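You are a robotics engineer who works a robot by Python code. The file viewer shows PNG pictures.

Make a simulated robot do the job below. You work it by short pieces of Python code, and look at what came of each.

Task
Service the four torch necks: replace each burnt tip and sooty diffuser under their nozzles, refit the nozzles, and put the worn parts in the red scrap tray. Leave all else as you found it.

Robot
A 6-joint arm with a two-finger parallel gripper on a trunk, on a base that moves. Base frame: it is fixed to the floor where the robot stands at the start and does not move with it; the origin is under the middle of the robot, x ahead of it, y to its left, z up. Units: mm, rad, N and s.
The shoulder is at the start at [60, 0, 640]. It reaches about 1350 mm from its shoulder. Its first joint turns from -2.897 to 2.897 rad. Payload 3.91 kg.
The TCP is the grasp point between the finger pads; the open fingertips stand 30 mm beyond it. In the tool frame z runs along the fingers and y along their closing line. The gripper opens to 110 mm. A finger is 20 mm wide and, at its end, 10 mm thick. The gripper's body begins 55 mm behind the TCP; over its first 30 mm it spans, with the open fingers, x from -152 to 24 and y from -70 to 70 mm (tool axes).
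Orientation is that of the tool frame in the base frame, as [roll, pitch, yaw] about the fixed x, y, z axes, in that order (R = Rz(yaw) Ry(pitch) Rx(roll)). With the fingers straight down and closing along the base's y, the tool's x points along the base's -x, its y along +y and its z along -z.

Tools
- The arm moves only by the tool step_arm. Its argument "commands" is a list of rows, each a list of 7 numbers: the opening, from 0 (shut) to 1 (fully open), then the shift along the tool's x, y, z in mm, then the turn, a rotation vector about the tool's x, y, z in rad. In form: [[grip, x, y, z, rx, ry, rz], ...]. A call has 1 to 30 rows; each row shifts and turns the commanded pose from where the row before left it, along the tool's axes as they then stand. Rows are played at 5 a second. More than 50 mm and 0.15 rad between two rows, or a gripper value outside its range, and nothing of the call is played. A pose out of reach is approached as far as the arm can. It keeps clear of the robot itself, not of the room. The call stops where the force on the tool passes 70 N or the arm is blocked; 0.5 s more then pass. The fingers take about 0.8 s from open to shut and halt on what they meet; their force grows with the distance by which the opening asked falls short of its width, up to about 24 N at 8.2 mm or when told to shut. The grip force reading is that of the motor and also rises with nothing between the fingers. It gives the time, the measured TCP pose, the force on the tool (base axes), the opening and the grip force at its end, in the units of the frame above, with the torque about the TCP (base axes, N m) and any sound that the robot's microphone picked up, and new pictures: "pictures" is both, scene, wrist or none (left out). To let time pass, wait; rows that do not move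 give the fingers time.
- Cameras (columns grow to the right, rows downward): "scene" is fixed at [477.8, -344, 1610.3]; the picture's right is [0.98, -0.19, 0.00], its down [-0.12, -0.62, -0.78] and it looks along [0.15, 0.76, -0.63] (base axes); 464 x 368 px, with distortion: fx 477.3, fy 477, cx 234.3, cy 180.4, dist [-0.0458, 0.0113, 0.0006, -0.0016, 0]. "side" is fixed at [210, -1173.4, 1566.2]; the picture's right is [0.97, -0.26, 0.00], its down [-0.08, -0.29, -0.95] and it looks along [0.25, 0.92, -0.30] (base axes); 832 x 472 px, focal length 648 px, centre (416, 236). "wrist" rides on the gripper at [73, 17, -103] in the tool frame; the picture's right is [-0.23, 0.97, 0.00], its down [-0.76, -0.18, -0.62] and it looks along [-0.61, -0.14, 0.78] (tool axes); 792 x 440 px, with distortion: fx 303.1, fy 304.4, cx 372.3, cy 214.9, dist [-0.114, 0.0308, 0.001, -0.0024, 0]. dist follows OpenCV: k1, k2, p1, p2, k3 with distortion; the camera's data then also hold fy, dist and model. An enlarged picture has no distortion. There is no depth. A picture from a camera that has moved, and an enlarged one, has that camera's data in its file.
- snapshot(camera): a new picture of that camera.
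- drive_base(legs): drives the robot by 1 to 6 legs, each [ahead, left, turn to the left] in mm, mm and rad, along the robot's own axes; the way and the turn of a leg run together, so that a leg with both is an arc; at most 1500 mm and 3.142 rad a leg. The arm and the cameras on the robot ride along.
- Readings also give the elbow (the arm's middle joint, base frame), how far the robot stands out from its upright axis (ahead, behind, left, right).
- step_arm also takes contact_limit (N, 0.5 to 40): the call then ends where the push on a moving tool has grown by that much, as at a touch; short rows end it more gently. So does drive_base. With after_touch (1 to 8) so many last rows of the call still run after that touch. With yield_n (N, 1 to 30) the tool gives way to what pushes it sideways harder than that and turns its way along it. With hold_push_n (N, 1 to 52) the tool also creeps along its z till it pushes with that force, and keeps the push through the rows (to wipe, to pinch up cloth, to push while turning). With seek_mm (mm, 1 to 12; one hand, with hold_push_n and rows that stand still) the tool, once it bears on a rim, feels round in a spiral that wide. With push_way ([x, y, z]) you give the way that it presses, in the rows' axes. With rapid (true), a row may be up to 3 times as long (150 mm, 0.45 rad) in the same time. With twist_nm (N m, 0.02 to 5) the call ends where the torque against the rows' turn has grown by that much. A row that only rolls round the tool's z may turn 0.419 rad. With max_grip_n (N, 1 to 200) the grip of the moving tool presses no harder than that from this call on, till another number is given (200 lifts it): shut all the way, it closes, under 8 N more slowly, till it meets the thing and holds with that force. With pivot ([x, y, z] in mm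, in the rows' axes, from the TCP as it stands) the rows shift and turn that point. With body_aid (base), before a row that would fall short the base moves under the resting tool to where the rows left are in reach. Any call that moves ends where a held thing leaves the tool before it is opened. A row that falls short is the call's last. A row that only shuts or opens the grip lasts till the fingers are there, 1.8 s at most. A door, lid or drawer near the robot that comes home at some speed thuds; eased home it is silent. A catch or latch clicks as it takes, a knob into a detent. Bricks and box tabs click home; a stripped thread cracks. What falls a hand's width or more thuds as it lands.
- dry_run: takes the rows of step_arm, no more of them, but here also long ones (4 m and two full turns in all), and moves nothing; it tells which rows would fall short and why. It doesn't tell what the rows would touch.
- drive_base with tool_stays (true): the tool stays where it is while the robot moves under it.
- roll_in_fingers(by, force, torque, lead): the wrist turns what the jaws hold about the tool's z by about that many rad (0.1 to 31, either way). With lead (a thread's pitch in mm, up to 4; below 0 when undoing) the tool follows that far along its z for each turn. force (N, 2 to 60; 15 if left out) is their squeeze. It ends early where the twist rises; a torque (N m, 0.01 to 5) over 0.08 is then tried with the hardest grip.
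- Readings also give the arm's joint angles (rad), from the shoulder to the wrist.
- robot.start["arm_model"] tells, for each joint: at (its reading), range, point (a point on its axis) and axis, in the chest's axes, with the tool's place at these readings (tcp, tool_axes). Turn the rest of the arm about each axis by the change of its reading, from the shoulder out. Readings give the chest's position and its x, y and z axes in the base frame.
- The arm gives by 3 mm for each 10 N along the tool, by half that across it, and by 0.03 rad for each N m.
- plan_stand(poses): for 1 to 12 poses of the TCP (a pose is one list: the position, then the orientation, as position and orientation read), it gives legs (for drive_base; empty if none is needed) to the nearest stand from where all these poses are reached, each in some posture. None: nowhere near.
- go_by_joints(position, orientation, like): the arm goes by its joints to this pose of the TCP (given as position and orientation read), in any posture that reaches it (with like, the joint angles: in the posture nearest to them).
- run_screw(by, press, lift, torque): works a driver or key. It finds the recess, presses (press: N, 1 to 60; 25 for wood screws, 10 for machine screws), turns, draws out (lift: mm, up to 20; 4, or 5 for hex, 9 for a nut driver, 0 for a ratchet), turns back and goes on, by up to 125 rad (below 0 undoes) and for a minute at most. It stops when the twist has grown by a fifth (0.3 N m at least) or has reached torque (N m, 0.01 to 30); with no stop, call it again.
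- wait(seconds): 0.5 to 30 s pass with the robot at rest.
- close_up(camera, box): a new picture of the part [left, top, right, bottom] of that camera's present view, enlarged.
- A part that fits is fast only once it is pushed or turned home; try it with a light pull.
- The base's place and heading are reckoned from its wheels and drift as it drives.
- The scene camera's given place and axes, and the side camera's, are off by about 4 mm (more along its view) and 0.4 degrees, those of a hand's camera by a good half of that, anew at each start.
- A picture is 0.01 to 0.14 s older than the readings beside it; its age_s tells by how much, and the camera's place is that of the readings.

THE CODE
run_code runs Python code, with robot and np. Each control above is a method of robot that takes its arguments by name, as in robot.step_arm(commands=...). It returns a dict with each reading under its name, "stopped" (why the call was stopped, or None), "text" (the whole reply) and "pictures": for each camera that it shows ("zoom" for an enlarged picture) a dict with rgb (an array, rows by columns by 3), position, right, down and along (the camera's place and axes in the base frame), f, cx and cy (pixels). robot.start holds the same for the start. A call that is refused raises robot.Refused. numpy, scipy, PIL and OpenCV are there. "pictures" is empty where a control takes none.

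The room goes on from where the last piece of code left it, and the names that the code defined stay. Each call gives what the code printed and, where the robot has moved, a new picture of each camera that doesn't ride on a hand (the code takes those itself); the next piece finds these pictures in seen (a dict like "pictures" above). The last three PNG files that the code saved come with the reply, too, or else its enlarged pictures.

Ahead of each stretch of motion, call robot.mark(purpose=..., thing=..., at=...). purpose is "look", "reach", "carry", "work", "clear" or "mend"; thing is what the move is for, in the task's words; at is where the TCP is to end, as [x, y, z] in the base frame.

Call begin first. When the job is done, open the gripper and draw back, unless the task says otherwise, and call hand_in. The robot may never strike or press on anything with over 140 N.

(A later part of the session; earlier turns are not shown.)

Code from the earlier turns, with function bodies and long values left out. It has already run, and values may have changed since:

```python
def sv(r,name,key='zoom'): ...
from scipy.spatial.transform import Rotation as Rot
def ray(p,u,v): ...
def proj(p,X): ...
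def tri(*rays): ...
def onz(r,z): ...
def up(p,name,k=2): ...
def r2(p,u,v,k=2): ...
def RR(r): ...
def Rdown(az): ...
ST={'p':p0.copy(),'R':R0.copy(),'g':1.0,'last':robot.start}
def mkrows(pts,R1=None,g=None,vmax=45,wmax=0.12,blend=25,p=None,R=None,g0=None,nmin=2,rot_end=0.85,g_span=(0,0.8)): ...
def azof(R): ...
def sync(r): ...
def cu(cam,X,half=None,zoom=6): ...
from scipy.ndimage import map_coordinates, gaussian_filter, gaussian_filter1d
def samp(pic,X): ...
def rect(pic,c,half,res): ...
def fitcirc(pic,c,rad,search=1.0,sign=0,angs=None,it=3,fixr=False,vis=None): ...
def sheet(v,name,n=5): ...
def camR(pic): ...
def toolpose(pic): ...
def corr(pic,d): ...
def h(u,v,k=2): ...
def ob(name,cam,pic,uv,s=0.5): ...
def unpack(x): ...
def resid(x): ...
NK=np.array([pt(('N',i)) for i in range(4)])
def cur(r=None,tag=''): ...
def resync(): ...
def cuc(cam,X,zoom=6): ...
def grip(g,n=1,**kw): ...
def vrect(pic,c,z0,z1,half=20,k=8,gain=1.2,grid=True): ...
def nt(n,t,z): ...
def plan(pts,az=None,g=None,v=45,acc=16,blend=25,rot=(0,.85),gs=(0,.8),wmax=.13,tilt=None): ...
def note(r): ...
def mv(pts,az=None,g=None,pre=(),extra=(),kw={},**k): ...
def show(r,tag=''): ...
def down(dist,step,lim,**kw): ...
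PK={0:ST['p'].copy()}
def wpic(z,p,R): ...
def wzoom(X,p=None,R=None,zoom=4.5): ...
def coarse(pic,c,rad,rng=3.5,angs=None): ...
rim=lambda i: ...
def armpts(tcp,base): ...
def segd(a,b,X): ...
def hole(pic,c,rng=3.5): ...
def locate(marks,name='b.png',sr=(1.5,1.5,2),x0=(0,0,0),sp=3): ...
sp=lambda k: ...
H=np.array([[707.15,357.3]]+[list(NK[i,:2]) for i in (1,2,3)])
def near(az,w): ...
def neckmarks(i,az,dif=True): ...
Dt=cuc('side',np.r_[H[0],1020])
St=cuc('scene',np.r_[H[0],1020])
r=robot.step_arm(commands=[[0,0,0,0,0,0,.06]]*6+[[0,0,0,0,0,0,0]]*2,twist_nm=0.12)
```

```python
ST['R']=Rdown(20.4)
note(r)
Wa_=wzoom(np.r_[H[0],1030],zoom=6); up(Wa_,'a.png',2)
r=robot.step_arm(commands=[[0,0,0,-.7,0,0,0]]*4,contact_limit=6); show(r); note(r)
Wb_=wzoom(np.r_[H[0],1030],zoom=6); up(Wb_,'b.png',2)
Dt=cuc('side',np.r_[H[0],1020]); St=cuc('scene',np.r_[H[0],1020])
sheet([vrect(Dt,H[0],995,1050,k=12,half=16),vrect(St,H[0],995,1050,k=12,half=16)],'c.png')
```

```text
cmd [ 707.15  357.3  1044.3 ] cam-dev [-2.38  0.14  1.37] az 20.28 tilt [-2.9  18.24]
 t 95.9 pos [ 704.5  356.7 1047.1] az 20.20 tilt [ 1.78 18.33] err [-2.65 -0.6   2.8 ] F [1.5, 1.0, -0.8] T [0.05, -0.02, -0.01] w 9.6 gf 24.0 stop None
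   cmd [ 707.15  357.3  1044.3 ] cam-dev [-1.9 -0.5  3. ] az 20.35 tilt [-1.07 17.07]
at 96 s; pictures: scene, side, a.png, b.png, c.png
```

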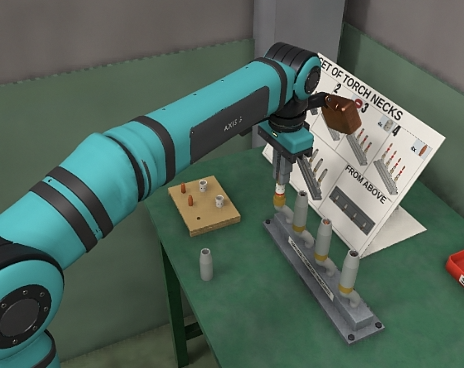

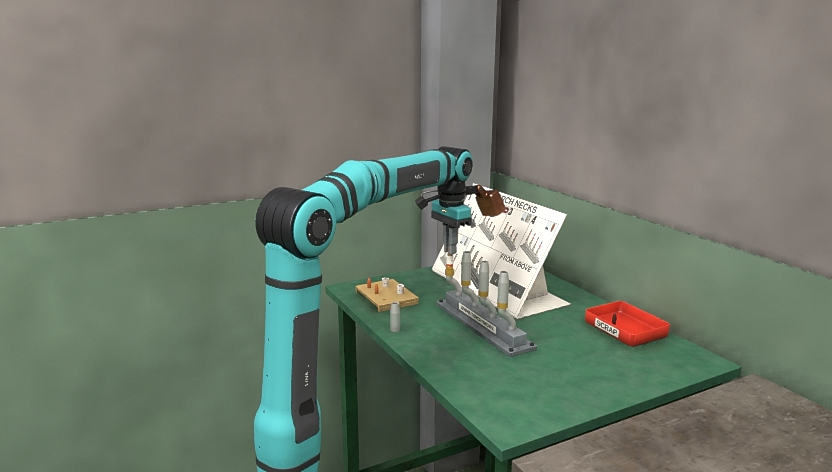

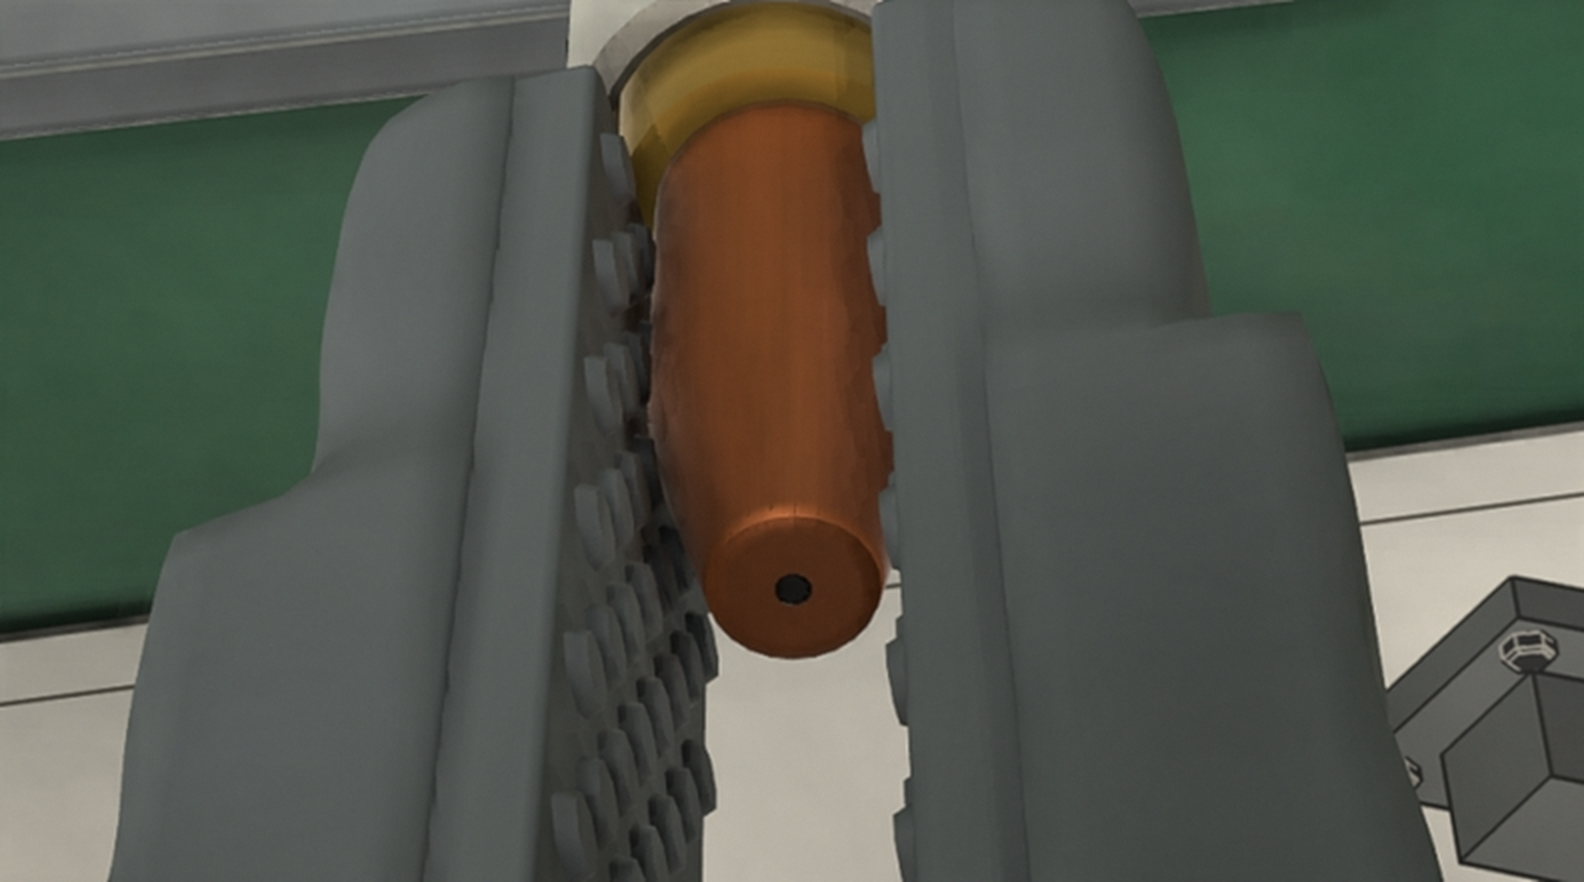

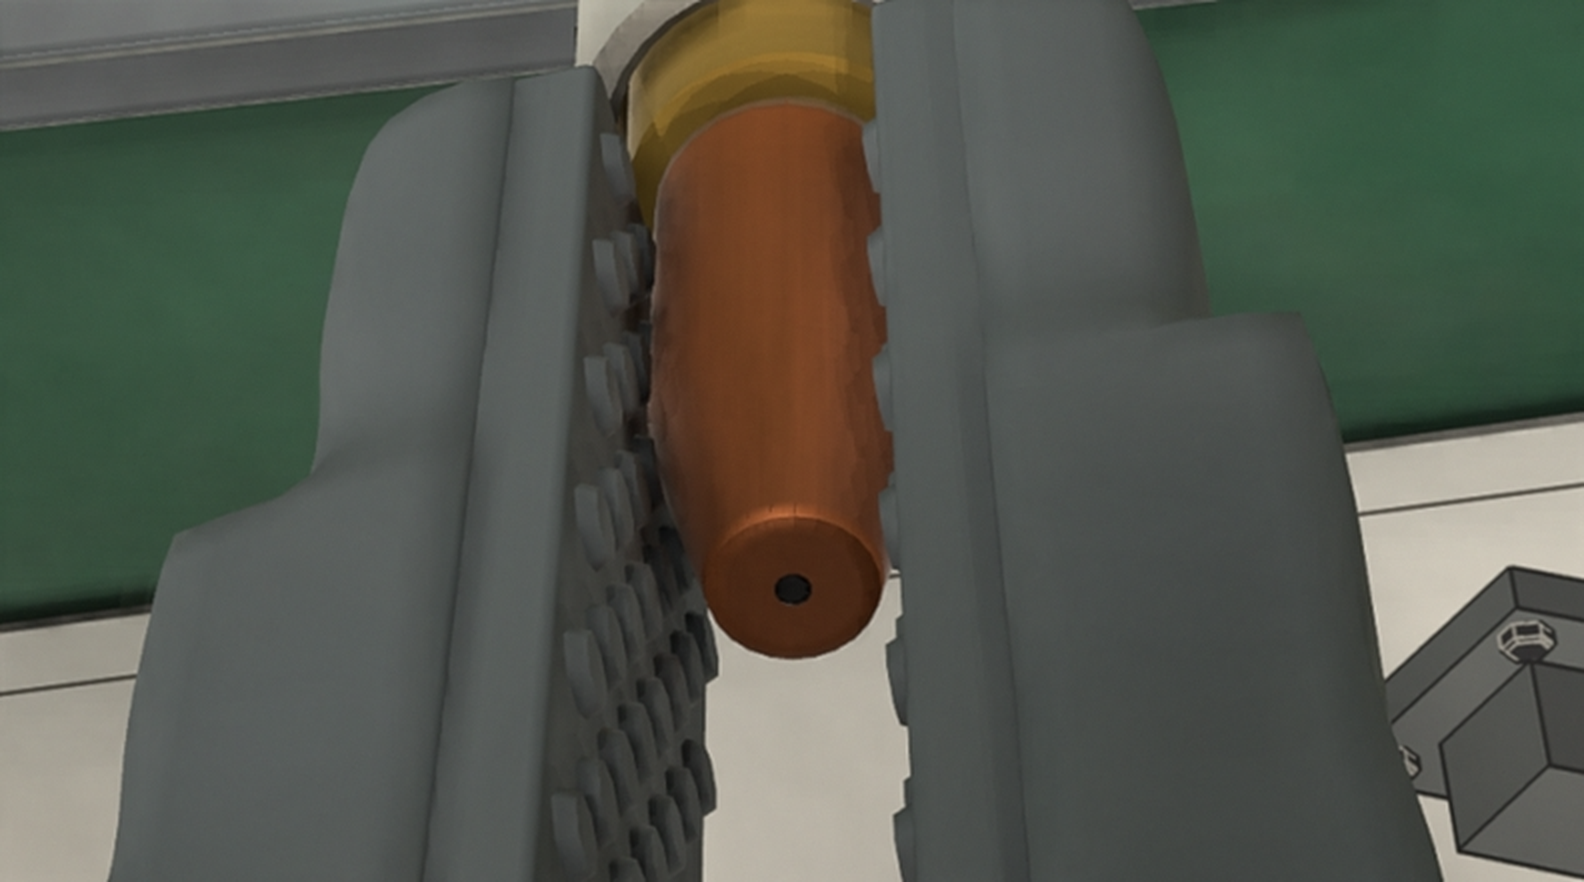

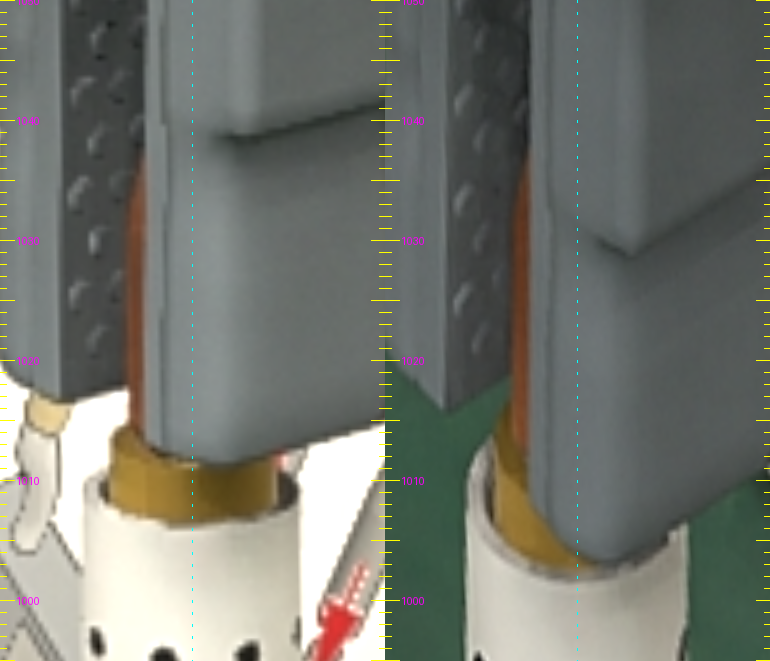

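```python
def Rtilt(az,tx,ty): return Rot.from_rotvec(np.array([ty,-tx,0])/1000).as_matrix()@Rdown(az)
ST['R']=Rtilt(20.4,-0.6,16.5); print(ST['R'][:,2]*1000); ST['g']=0.0
ST['p']=np.r_[H[0]+[-0.2,-0.15-0.6],1047.1]
r=mv([(*H[0],1044.0)],az=20.4,v=1.5,rot=(0,.7))
rows=[[0,0,0,0,0,0,0]]*3+[[0,0,0,0,0,0,.08]]+[[0,0,0,0,0,0,.15]]*16+[[0,0,0,0,0,0,.06]]
r=robot.step_arm(commands=rows,hold_push_n=8,twist_nm=0.12); show(r); note(r); print(r['joint angles'])
Wb_=wzoom(np.r_[H[0],1025],zoom=6); up(Wb_,'b.png',1)
Dt=cuc('side',np.r_[H[0],1020]); St=cuc('scene',np.r_[H[0],1020])
sheet([vrect(Dt,H[0],995,1050,k=12,half=16),vrect(St,H[0],995,1050,k=12,half=16)],'c.png')
```

```text
[  -0.6    16.5  -999.86]
[3] t 96.7 pos [ 703.4  357.9 1044.9] az 20.37 tilt [5.07 3.58] err [-3.75  0.6   0.9 ] F [1.2, 1.8, 1.9] T [0.06, 0.03, 0.04] w 9.6 gf 24.2 stop None
   cmd [ 707.15  357.3  1044.  ] cam-dev [-2.48  0.03  1.6 ] az 20.49 tilt [6.24 3.92]
 t 101.4 pos [ 704.5  356.8 1045. ] az -124.88 tilt [ 0.16 -2.55] err [-2.65 -0.5   1.  ] F [0.8, -0.5, 8.0] T [-0.02, -0.04, 0.09] w 9.4 gf 24.1 stop None
   cmd [ 707.15  357.3  1044.  ] cam-dev [-0.84 -0.56  1.39] az -124.77 tilt [ 0.05 -3.76]
[-0.714, 0.017, 0.0, 1.602, -0.002, 1.522, 2.892]
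at 101 s; pictures: scene, side, b.png, c.png
```

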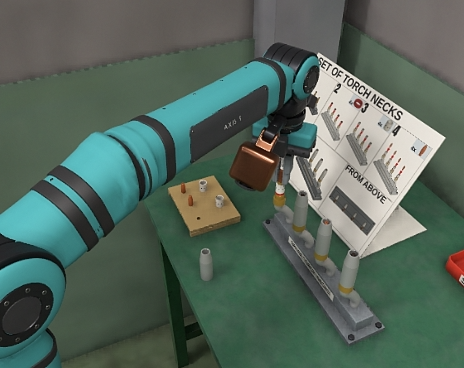

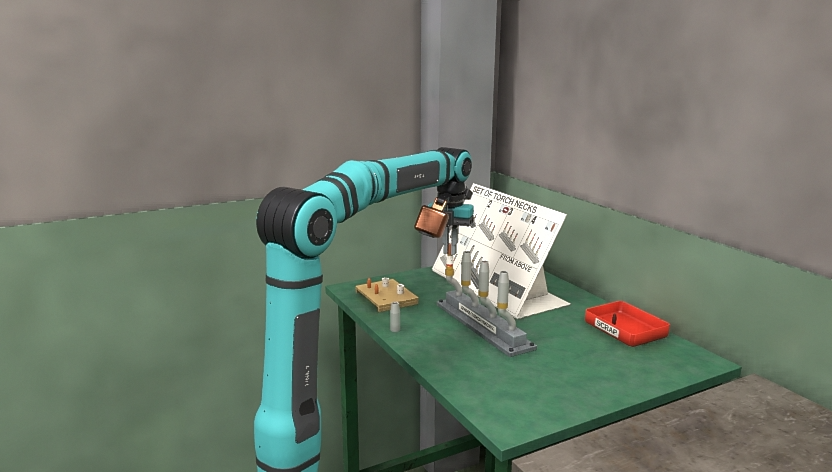

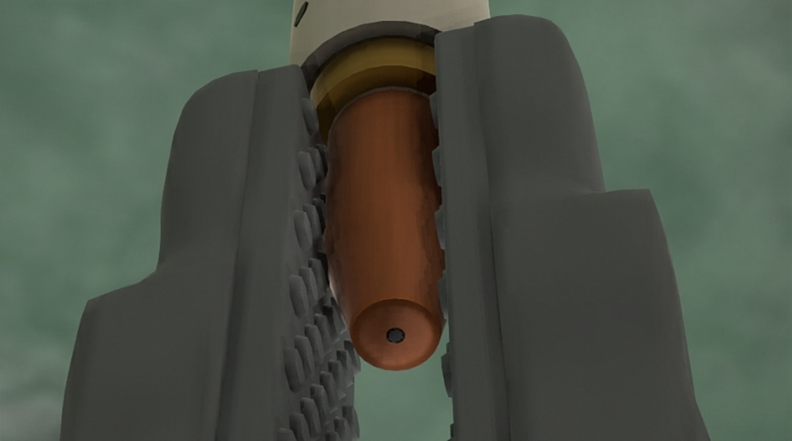

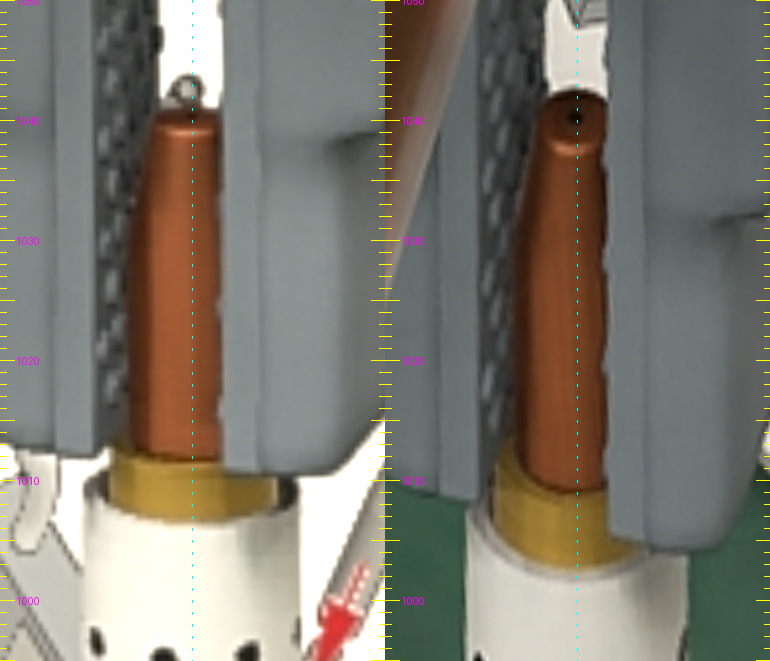

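```python
for i in range(3):
    r=robot.wait(seconds=0.5); print(r['ft_force'],r['wrist_torque'])
r=robot.step_arm(commands=[[0,0,0,-1.1,0,0,0]]*4+[[0,0,0,0,0,0,0]]*2); show(r); note(r)
Wb_=wzoom(np.r_[H[0],1025],zoom=6); up(Wb_,'b.png',1)
Dt=cuc('side',np.r_[H[0],1020]); St=cuc('scene',np.r_[H[0],1020])
sheet([vrect(Dt,H[0],995,1050,k=12,half=16),vrect(St,H[0],995,1050,k=12,half=16)],'c.png')
```

```text
[0.7, 0.1, 8.3] [0.01, -0.04, 0.01]
[-0.4, -0.3, 7.1] [0.03, 0.02, 0.04]
[-1.1, 1.5, 6.9] [-0.01, 0.04, 0.02]
 t 104.1 pos [ 705.   357.9 1046.1] az -124.88 tilt [-4.17 -3.19] err [-2.15  0.6   2.1 ] F [-1.0, -0.2, -0.5] T [0.01, 0.05, -0.01] w 9.4 gf 23.9 stop None
    ['mean force: [-0.61, 0.04, 0.07]']
   cmd [ 707.15  357.3  1044.  ] cam-dev [-0.78  0.6   2.74] az -124.94 tilt [-0.81 -3.85]
at 104 s; pictures: scene, side, b.png, c.png
```

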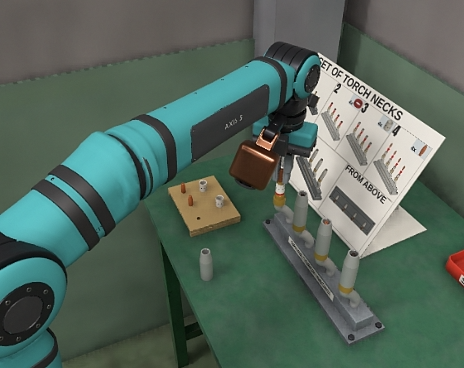

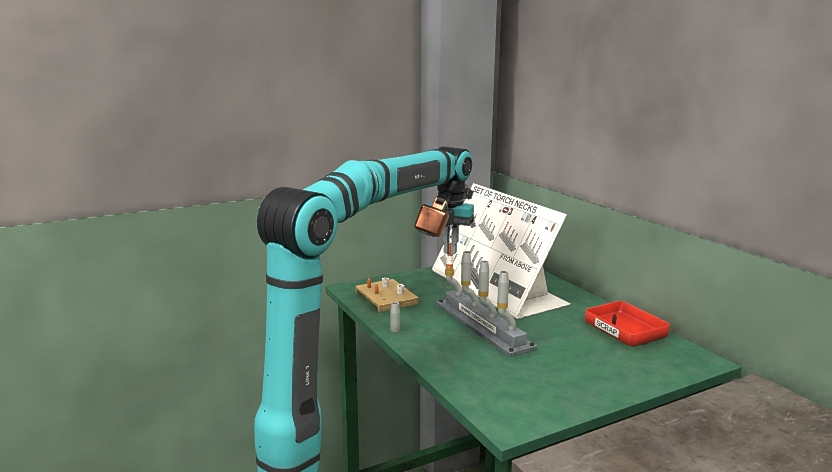

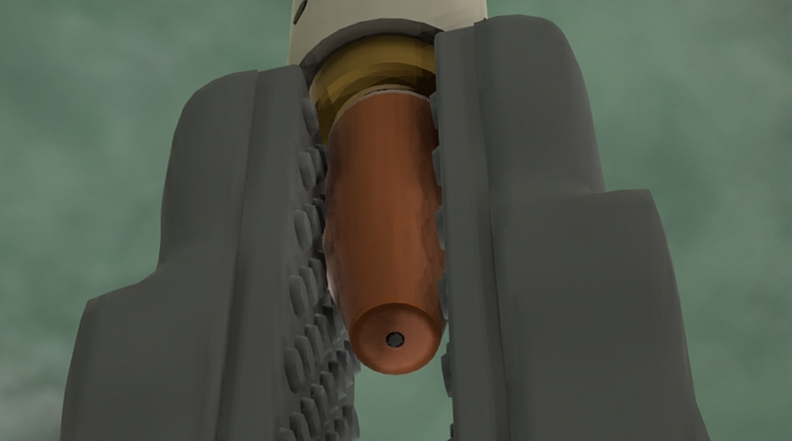

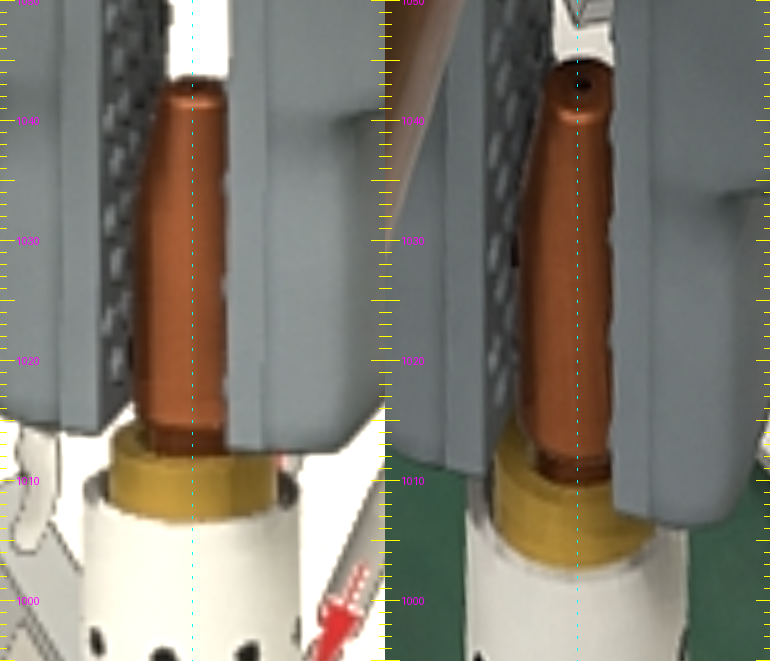

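```python
r=robot.step_arm(commands=[[0,0,0,1.2,0,0,0]]*2+[[0,0,0,0,0,0,0]]*6,hold_push_n=18); show(r); note(r)
Wb_=wzoom(np.r_[H[0],1025],zoom=6) 
Dt=cuc('side',np.r_[H[0],1020]); St=cuc('scene',np.r_[H[0],1020])
sheet([vrect(Dt,H[0],995,1050,k=12,half=16),vrect(St,H[0],995,1050,k=12,half=16)],'c.png'); up(Wb_,'b.png',1)
a=robot.close_up(camera='side',box=[530,215,560,240])['pictures']['zoom']; b=robot.close_up(camera='scene',box=[395,130,440,165])['pictures']['zoom']; up(b,'a.png',2)
```

```text
t 105.9 pos [ 705.5  356.9 1044.7] az -124.77 tilt [1.06 0.48] err [-1.65 -0.4   0.7 ] F [3.0, -0.4, 18.2] T [0.03, 0.03, 0.01] w 9.5 gf 24.2 stop None
    ['mean force: [1.71, 0.66, 19.81]']
   cmd [ 707.15  357.3  1044.  ] cam-dev [-2.01  0.16 -0.19] az -124.80 tilt [ 1.63 -1.93]
at 106 s; pictures: scene, side, c.png, b.png, a.png
```

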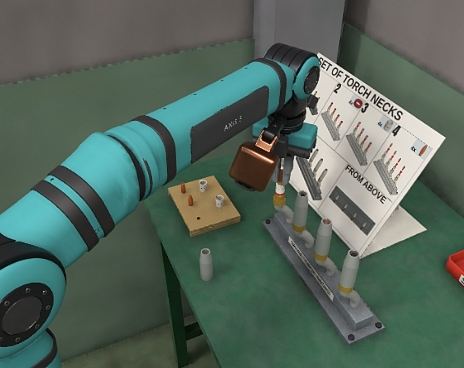

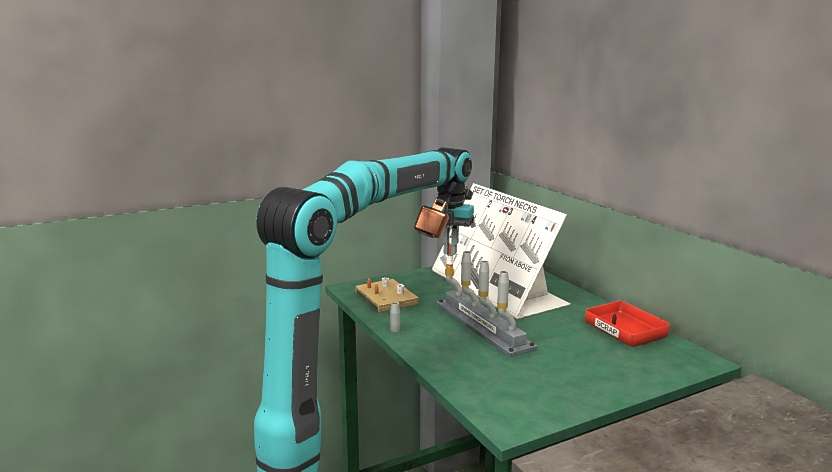

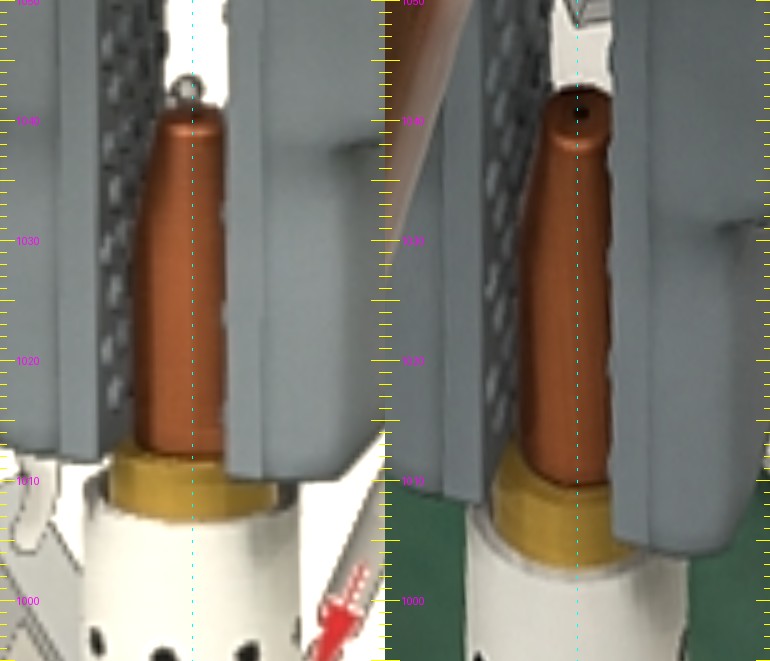

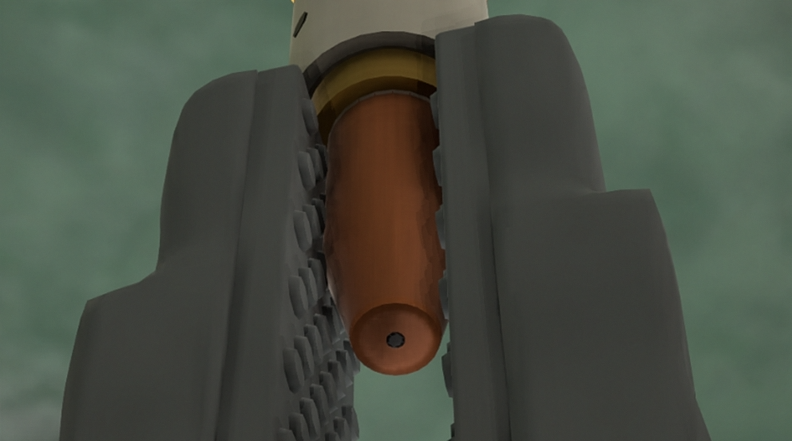

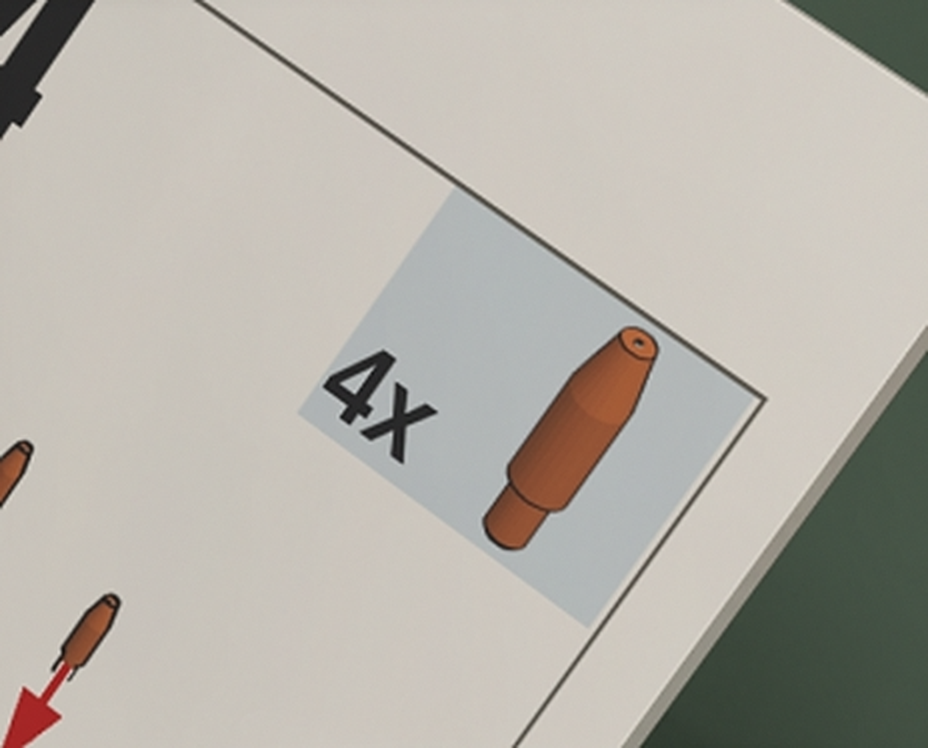

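```python
r=robot.step_arm(commands=[[0,0,0,-1.9,0,0,0]]*4+[[0,0,0,0,0,0,0]]*2); show(r); note(r)
Wb_=wzoom(np.r_[H[0],1025],zoom=6); up(Wb_,'b.png',1)
Dt=cuc('side',np.r_[H[0],1020]); St=cuc('scene',np.r_[H[0],1020])
sheet([vrect(Dt,H[0],995,1050,k=12,half=16),vrect(St,H[0],995,1050,k=12,half=16)],'c.png')
```

```text
t 107.2 pos [ 705.5  357.2 1044.7] az -124.88 tilt [-2.77 -2.94] err [-1.65 -0.1   0.7 ] F [0.0, -1.4, 0.9] T [-0.02, 0.01, 0.02] w 9.5 gf 23.9 stop None
    ['mean force: [-0.37, -0.91, 1.53]']
   cmd [ 707.15  357.3  1044.  ] cam-dev [-0.64  0.05 -0.41] az -124.95 tilt [-0.39 -3.37]
at 107 s; pictures: scene, side, b.png, c.png
```

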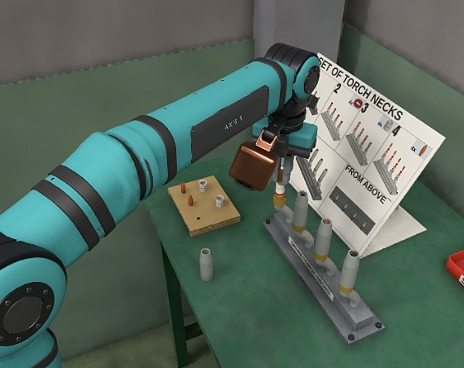

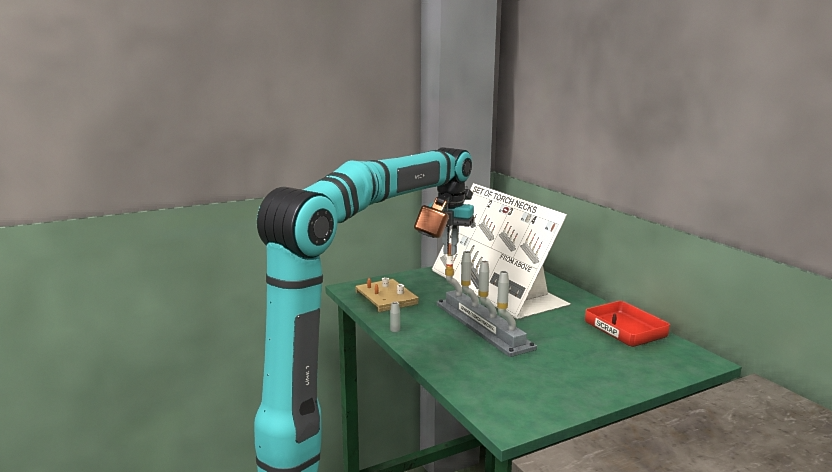

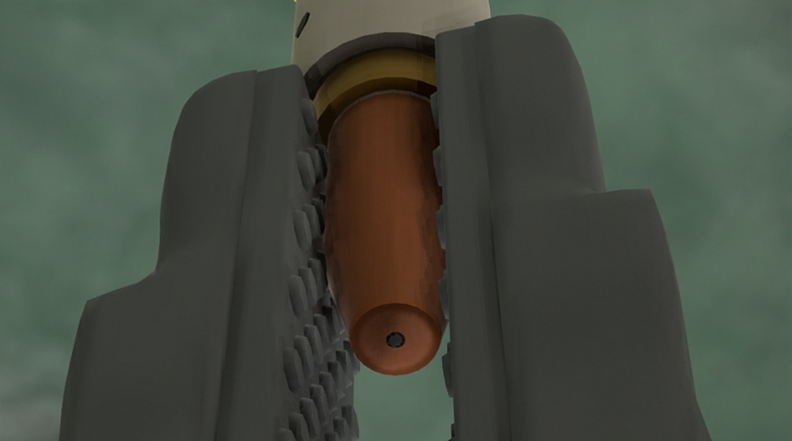

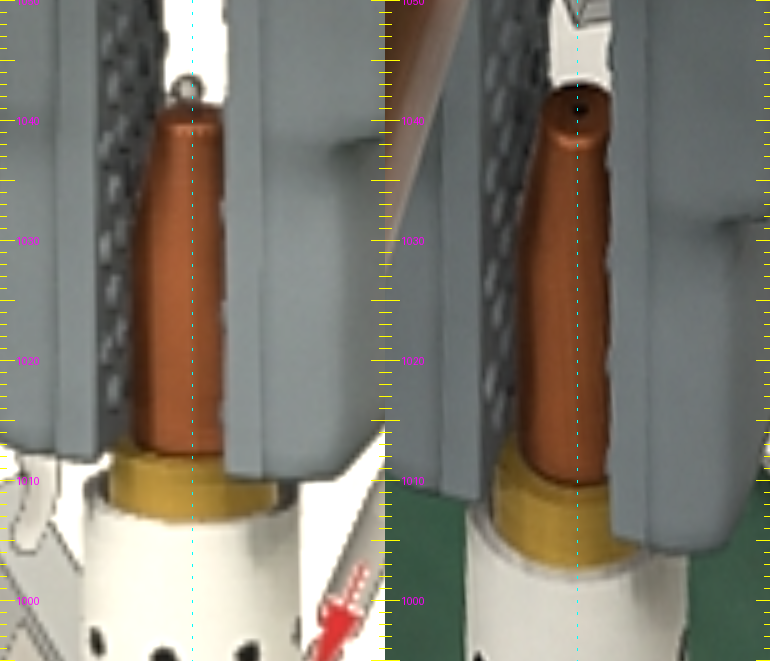

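```python
r=robot.step_arm(commands=[[0,0,0,-1.25,0,0,0]]*2+[[0,0,0,0,0,0,0]]*2); show(r); note(r)
Wb_=wzoom(np.r_[H[0],1025],zoom=6); up(Wb_,'b.png',1)
Dt=cuc('side',np.r_[H[0],1020]); St=cuc('scene',np.r_[H[0],1020])
sheet([vrect(Dt,H[0],995,1050,k=12,half=16),vrect(St,H[0],995,1050,k=12,half=16)],'c.png')
```

```text
t 108.1 pos [ 703.2  358.  1045.3] az -124.88 tilt [-2.77 -2.94] err [-3.95  0.7   1.3 ] F [0.4, -0.7, 1.2] T [-0.02, 0.01, 0.04] w 9.5 gf 24.1 stop None
    ['mean force: [-0.16, -0.83, -0.04]']
   cmd [ 707.15  357.3  1044.  ] cam-dev [-1.37  1.13  1.28] az -124.98 tilt [-2.36 -2.98]
at 108 s; pictures: scene, side, b.png, c.png
```

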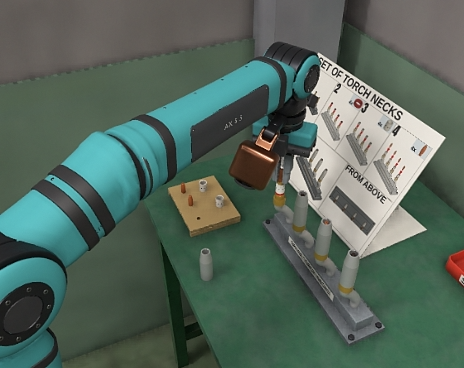

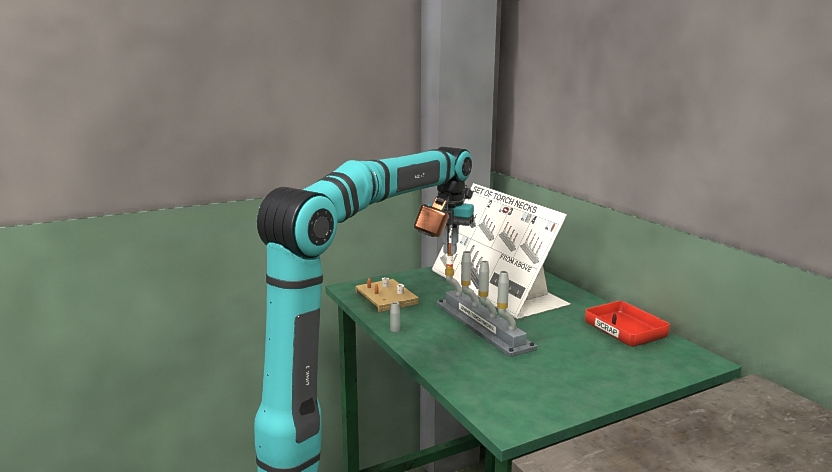

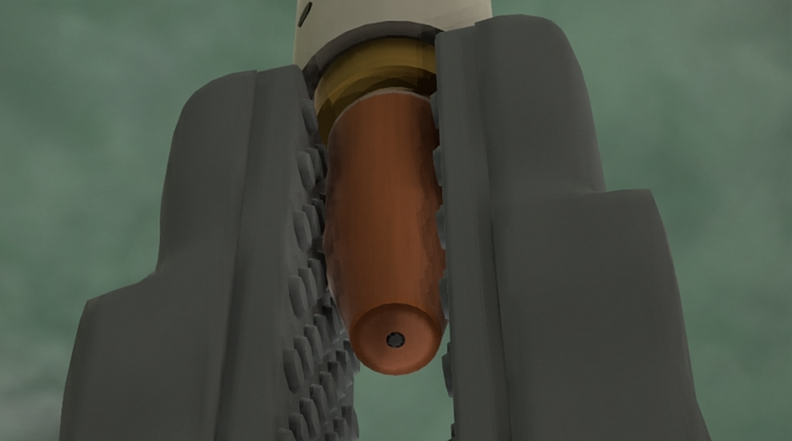

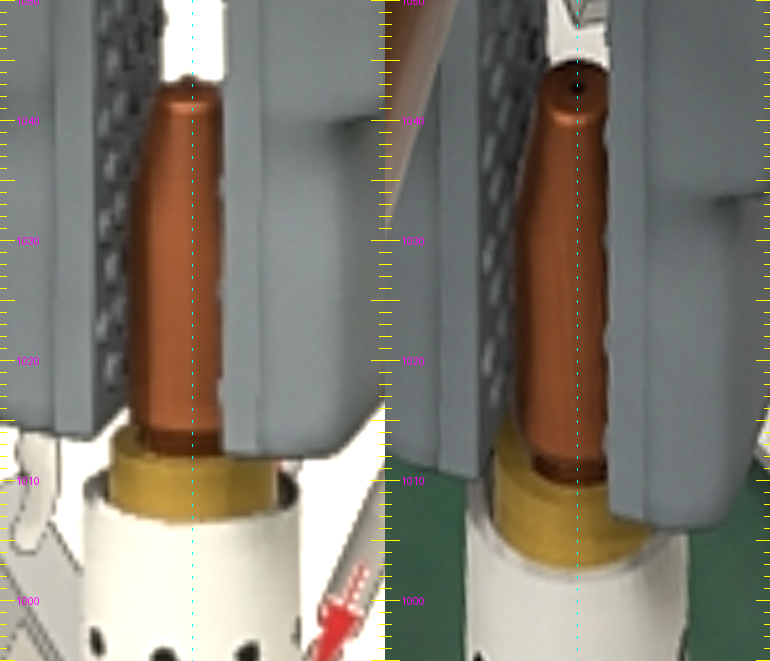

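```python
ST['R']=Rtilt(-124.9,-1.8,-3); ST['p']=np.r_[H[0],1046.2]
robot.mark(purpose='clear',thing='new tip of torch neck 1',at=[707.2,357.3,1090])
r=grip(24/110)
AZ=-76.7
robot.mark(purpose='reach',thing='nozzle of torch neck 2',at=[*map(float,NK[1,:2]),1015])
r=mv([(*H[0],1098),(*H[1],1098),(*H[1],1015)],az=AZ,g=42/110,v=[30,30,25],blend=[22,22],rot=(.1,.62),gs=(.1,.5),kw=dict(pictures='wrist'))
up(r['pictures']['wrist'],'a.png',1)
pn,Rn,sa=locate([(NK[1],9.,near(AZ,130)),(np.r_[H[1],969],12.5,near(AZ,70)),(np.r_[H[0],969],12.5,None)],sr=(2,2,2))
```

```text
grip t 108.7 pos [ 704.4  358.1 1046. ] az -124.88 tilt [-3.92 -4.58] err [-2.75  0.8  -0.2 ] F [-0.6, 0.5, 0.2] T [0.01, 0.01, 0.03] w 23.5 gf 0.0 stop None
    ['mean force: [-0.08, -0.12, -0.09]']
[13] t 111.8 pos [ 723.2  279.7 1016.3] az -77.04 tilt [0.13 2.08] err [-2.56  0.38  1.3 ] F [0.4, -0.1, 0.4] T [-0.01, -0.01, 0.01] w 41.5 gf 0.0 stop None
   cmd [ 725.76  279.32 1015.  ] cam-dev [-2.75  0.54  1.  ] az -77.05 tilt [1.19 4.02]
  mark [-1.86 -0.22  0.  ] r 8.85 res 0.083
  mark [-0.89  0.59  0.  ] r 12.46 res 0.025
  mark [-3.01  0.14  0.  ] r 12.38 res 0.069
  pose offset [  1.72  -0.36  -0.42  -2.86   2.7  -12.73] sig [0.06 0.12 0.17 1.8  1.31 1.31] cost 100.0
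  resid [[-0.06, -0.06], [0.71, 0.32], [-0.35, -0.09]]
at 112 s; pictures: scene, side, a.png, b.png
```

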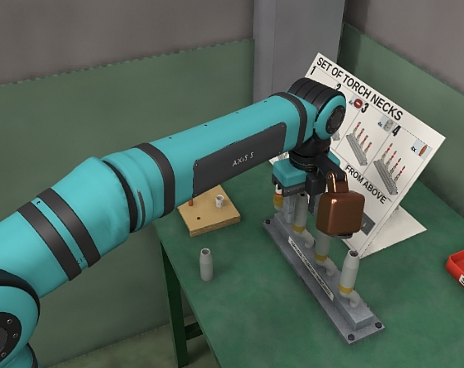

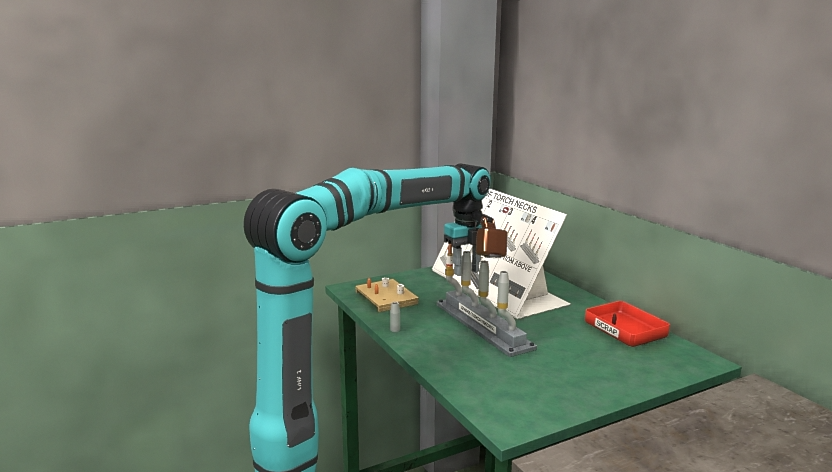

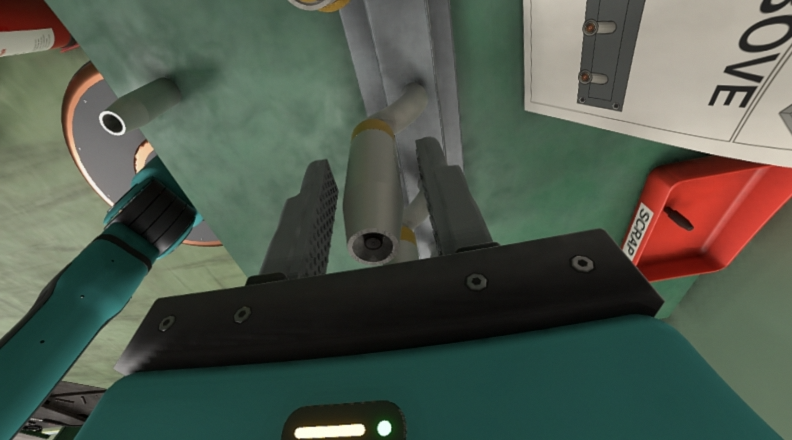

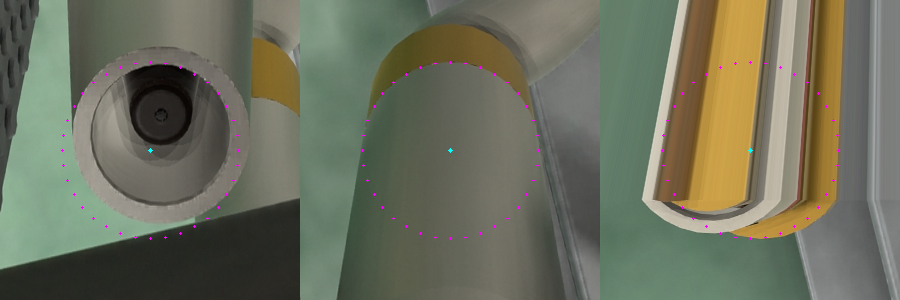

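```python
def coarse(pic,c,rad,rng=3.5,angs=None):
    A=np.radians(np.arange(0,360,10) if angs is None else angs); half=rad+rng+1.5; res=.1
    I=rect(pic,np.array(c,float),half,res); I=np.log(I+12)
    gx=gaussian_filter(I,(2,2,0),order=(0,1,0)); gy=-gaussian_filter(I,(2,2,0),order=(1,0,0))
    g=np.arange(-rng,rng+.01,.1); dx,dy=np.meshgrid(g,g); S=np.zeros_like(dx)
    for rd in ([9.,7.05] if rad==9. else [9.15,7.4] if 9.1<rad<9.3 else [rad]):
      for a in A:
        j=np.round((half+dx+rd*np.cos(a))/res).astype(int); i=np.round((half-dy-rd*np.sin(a))/res).astype(int)
        S+=np.sqrt(np.linalg.norm(gx[i,j]*np.cos(a)+gy[i,j]*np.sin(a),axis=-1))
    k=np.unravel_index(S.argmax(),S.shape); return np.array(c,float)+[dx[k],dy[k],0]
ST['R']=Rtilt(-77.0,0.5,2.5)
pn,Rn,sa=locate([(NK[1],9.,None),(np.r_[H[1],969],12.5,near(AZ,70))],sr=(2,2,2))
```

```text
mark [-0.78  1.26  0.  ] r 8.88 res 0.019
  mark [-0.85  0.67  0.  ] r 12.48 res 0.027
  pose offset [ 0.81 -0.08  1.19  0.07 -0.5  -0.  ] sig [0.07 0.38 0.46 1.98 1.41 2.  ] cost 0.4
  resid [[0.01, 0.0], [-0.03, -0.0]]
at 112 s; pictures: b.png
```

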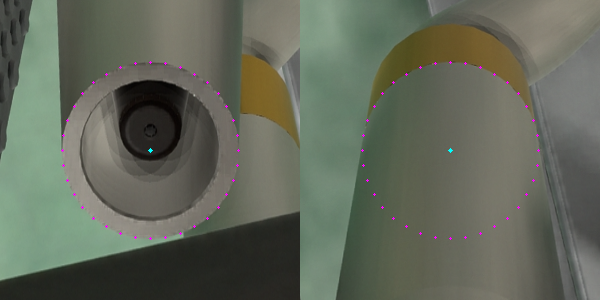

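```python
ST['p']=pn
r=mv([(*H[1],1015)],az=AZ,g=30/110,v=3,extra=[[0,0,0,0,0,0,0]])
robot.mark(purpose='carry',thing='nozzle of torch neck 2',at=list(map(float,nt(650,75,896))))
r=mv([(*H[1],1024),(*H[1],1122),nt(650,75,1122),nt(650,75,902)],v=[4,24,45,42],blend=[2,22,70])
r=down(9,1.8,3)
Sp=cuc('scene',NK[1]-[0,0,40]); Dp=cuc('side',NK[1]-[0,0,40]); up(Sp,'b.png',1)
Dq=cuc('side',ST['p']-[0,0,30])
sheet([vrect(Dp,NK[1],945,1050),vrect(Sp,NK[1],945,1050),vrect(Dq,ST['p'],835,940)],'c.png')
```

```text
[2] t 112.5 pos [ 722.6  279.8 1016.1] az -76.58 tilt [1.55 0.37] err [-3.16  0.48  1.1 ] F [3.1, -0.8, 3.1] T [0.0, -0.1, -0.08] w 24.6 gf 23.7 stop None
   cmd [ 725.76  279.32 1015.  ] cam-dev [-1.28 -0.87  1.03] az -76.46 tilt [2.96 0.94]
[17] t 116.3 pos [612.  222.9 901. ] az -76.52 tilt [ 2.01 -1.57] err [-3.31  0.38 -1.  ] F [0.1, -0.3, -0.8] T [0.0, 0.04, 0.01] w 24.6 gf 24.8 stop None
    ['heard: pop']
   cmd [615.31 222.52 902.  ] cam-dev [-2.89  0.28 -0.49] az -76.52 tilt [ 2.27 -1.44]
down t 117.9 pos [611.9 221.9 896. ] az -76.58 tilt [ 2.01 -1.58] err [-3.41 -0.62  3.  ] F [0.7, 0.3, -0.3] T [0.03, 0.0, 0.01] w 24.6 gf 23.6 stop stopped in row 5: the force on the tool changed by as much as was asked; the commanded pose now lies on the row's line, as far along as the tool got
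    ["stopped in row 5: the force on the tool changed by as much as was asked; the commanded pose now lies on the row's line, as far along as the tool got"]
   cmd [615.31 222.52 893.  ] cam-dev [-1.64 -0.24  2.93] az -76.56 tilt [1.33 2.28]
at 118 s; pictures: scene, side, b.png, c.png
```

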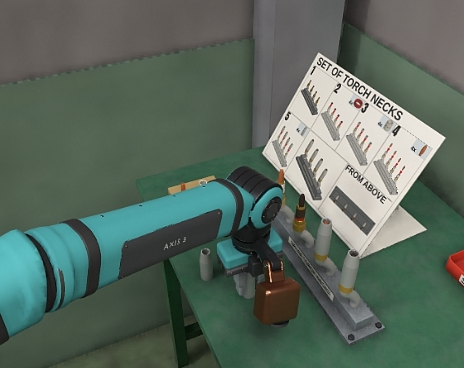

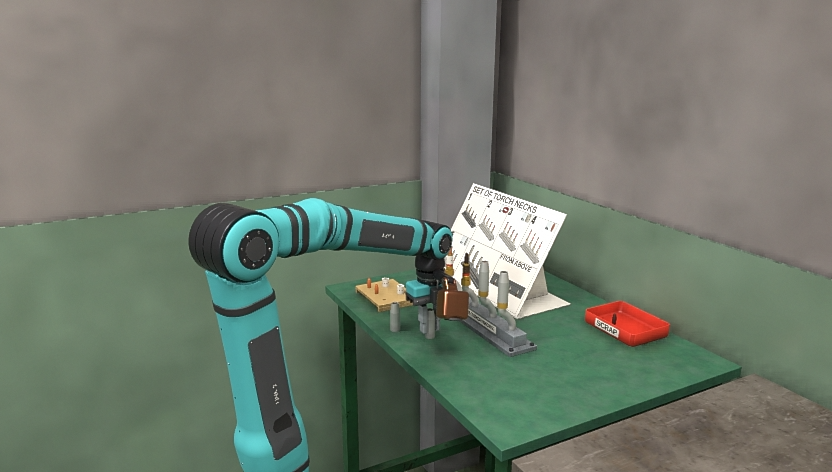

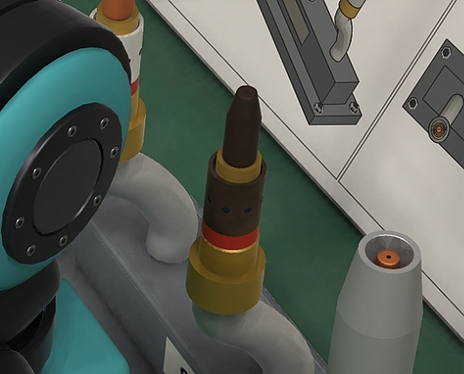

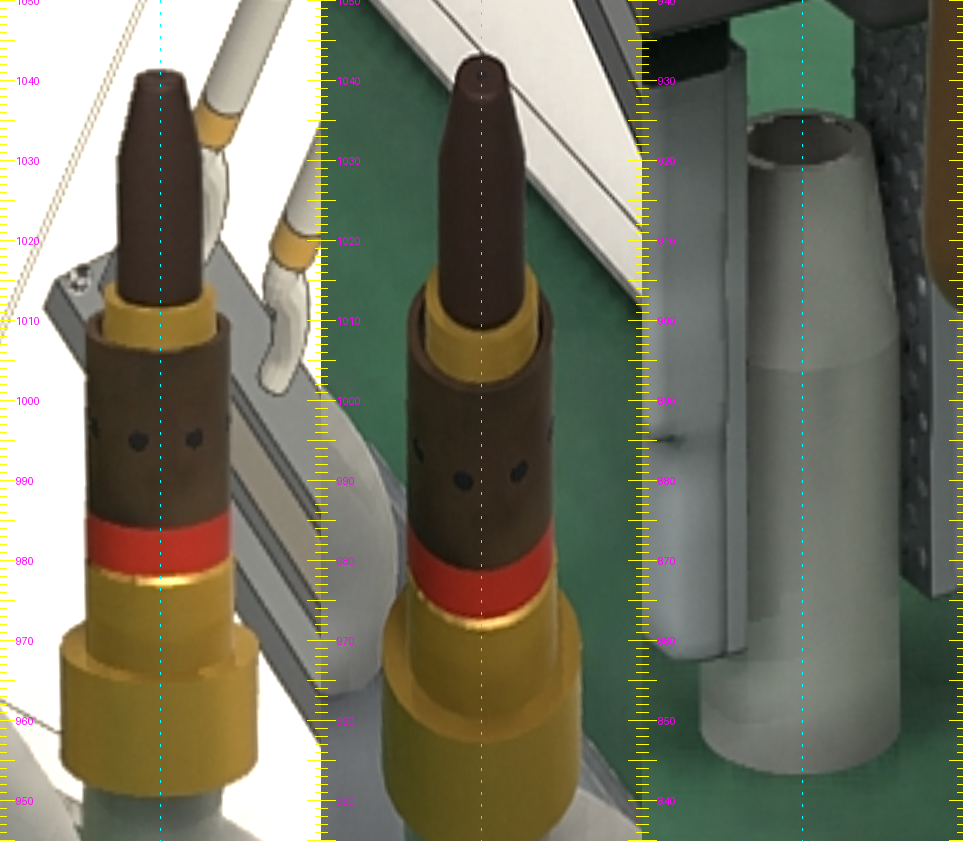

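```python
ST['p']=np.r_[ST['p'][:2],896.0]; PK[1]=ST['p'].copy(); ST['R']=Rtilt(-76.6,1.8,-0.3)
robot.mark(purpose='clear',thing='nozzle of torch neck 2',at=list(map(float,nt(650,75,970))))
r=grip(40/110)
robot.mark(purpose='reach',thing='burnt tip of torch neck 2',at=[*map(float,H[1]),1047.5])
a=ST['p']
r=mv([(a[0],a[1],1105),(*H[1],1105),(*H[1],1078)],az=AZ,g=24/110,gs=(.35,.9),v=[42,45,20],blend=[70,24])
def tipmarks(i,az): return [(np.r_[H[i],1040.6],.65,None),(np.r_[H[i],969],12.5,near(az,80))]
pn,Rn,sa=locate(tipmarks(1,AZ),sr=(2,2,2))
Wt=wzoom(np.r_[H[1],1015],pn,Rn,zoom=4); up(Wt,'a.png',1)
```

```text
grip t 118.4 pos [611.5 221.5 895.9] az -76.58 tilt [-0.11 -2.08] err [-3.81 -1.02 -0.1 ] F [-0.6, 0.1, 0.0] T [-0.04, 0.0, -0.02] w 39.8 gf 0.0 stop None
    ['mean force: [-0.29, 0.34, 0.22]']
[12] t 121.2 pos [ 721.3  279.6 1077.3] az -76.58 tilt [ 2.48 -3.52] err [-4.46  0.28 -0.7 ] F [0.6, 0.0, 0.1] T [-0.01, 0.0, 0.01] w 22.9 gf 0.1 stop None
   cmd [ 725.76  279.32 1078.  ] cam-dev [-3.41  2.28  0.88] az -76.57 tilt [ 2.24 -2.45]
  mark [-1.65  0.06  0.  ] r 0.73 res 0.030
  mark [ 1.24 -0.48  0.  ] r 12.51 res 0.024
  pose offset [ 1.53  1.03  1.97  0.78 13.44  0.  ] sig [0.14 0.67 1.25 1.92 1.64 2.  ] cost 138.5
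  resid [[-0.66, 0.04], [1.3, -0.07]]
at 121 s; pictures: scene, side, b.png, a.png
```

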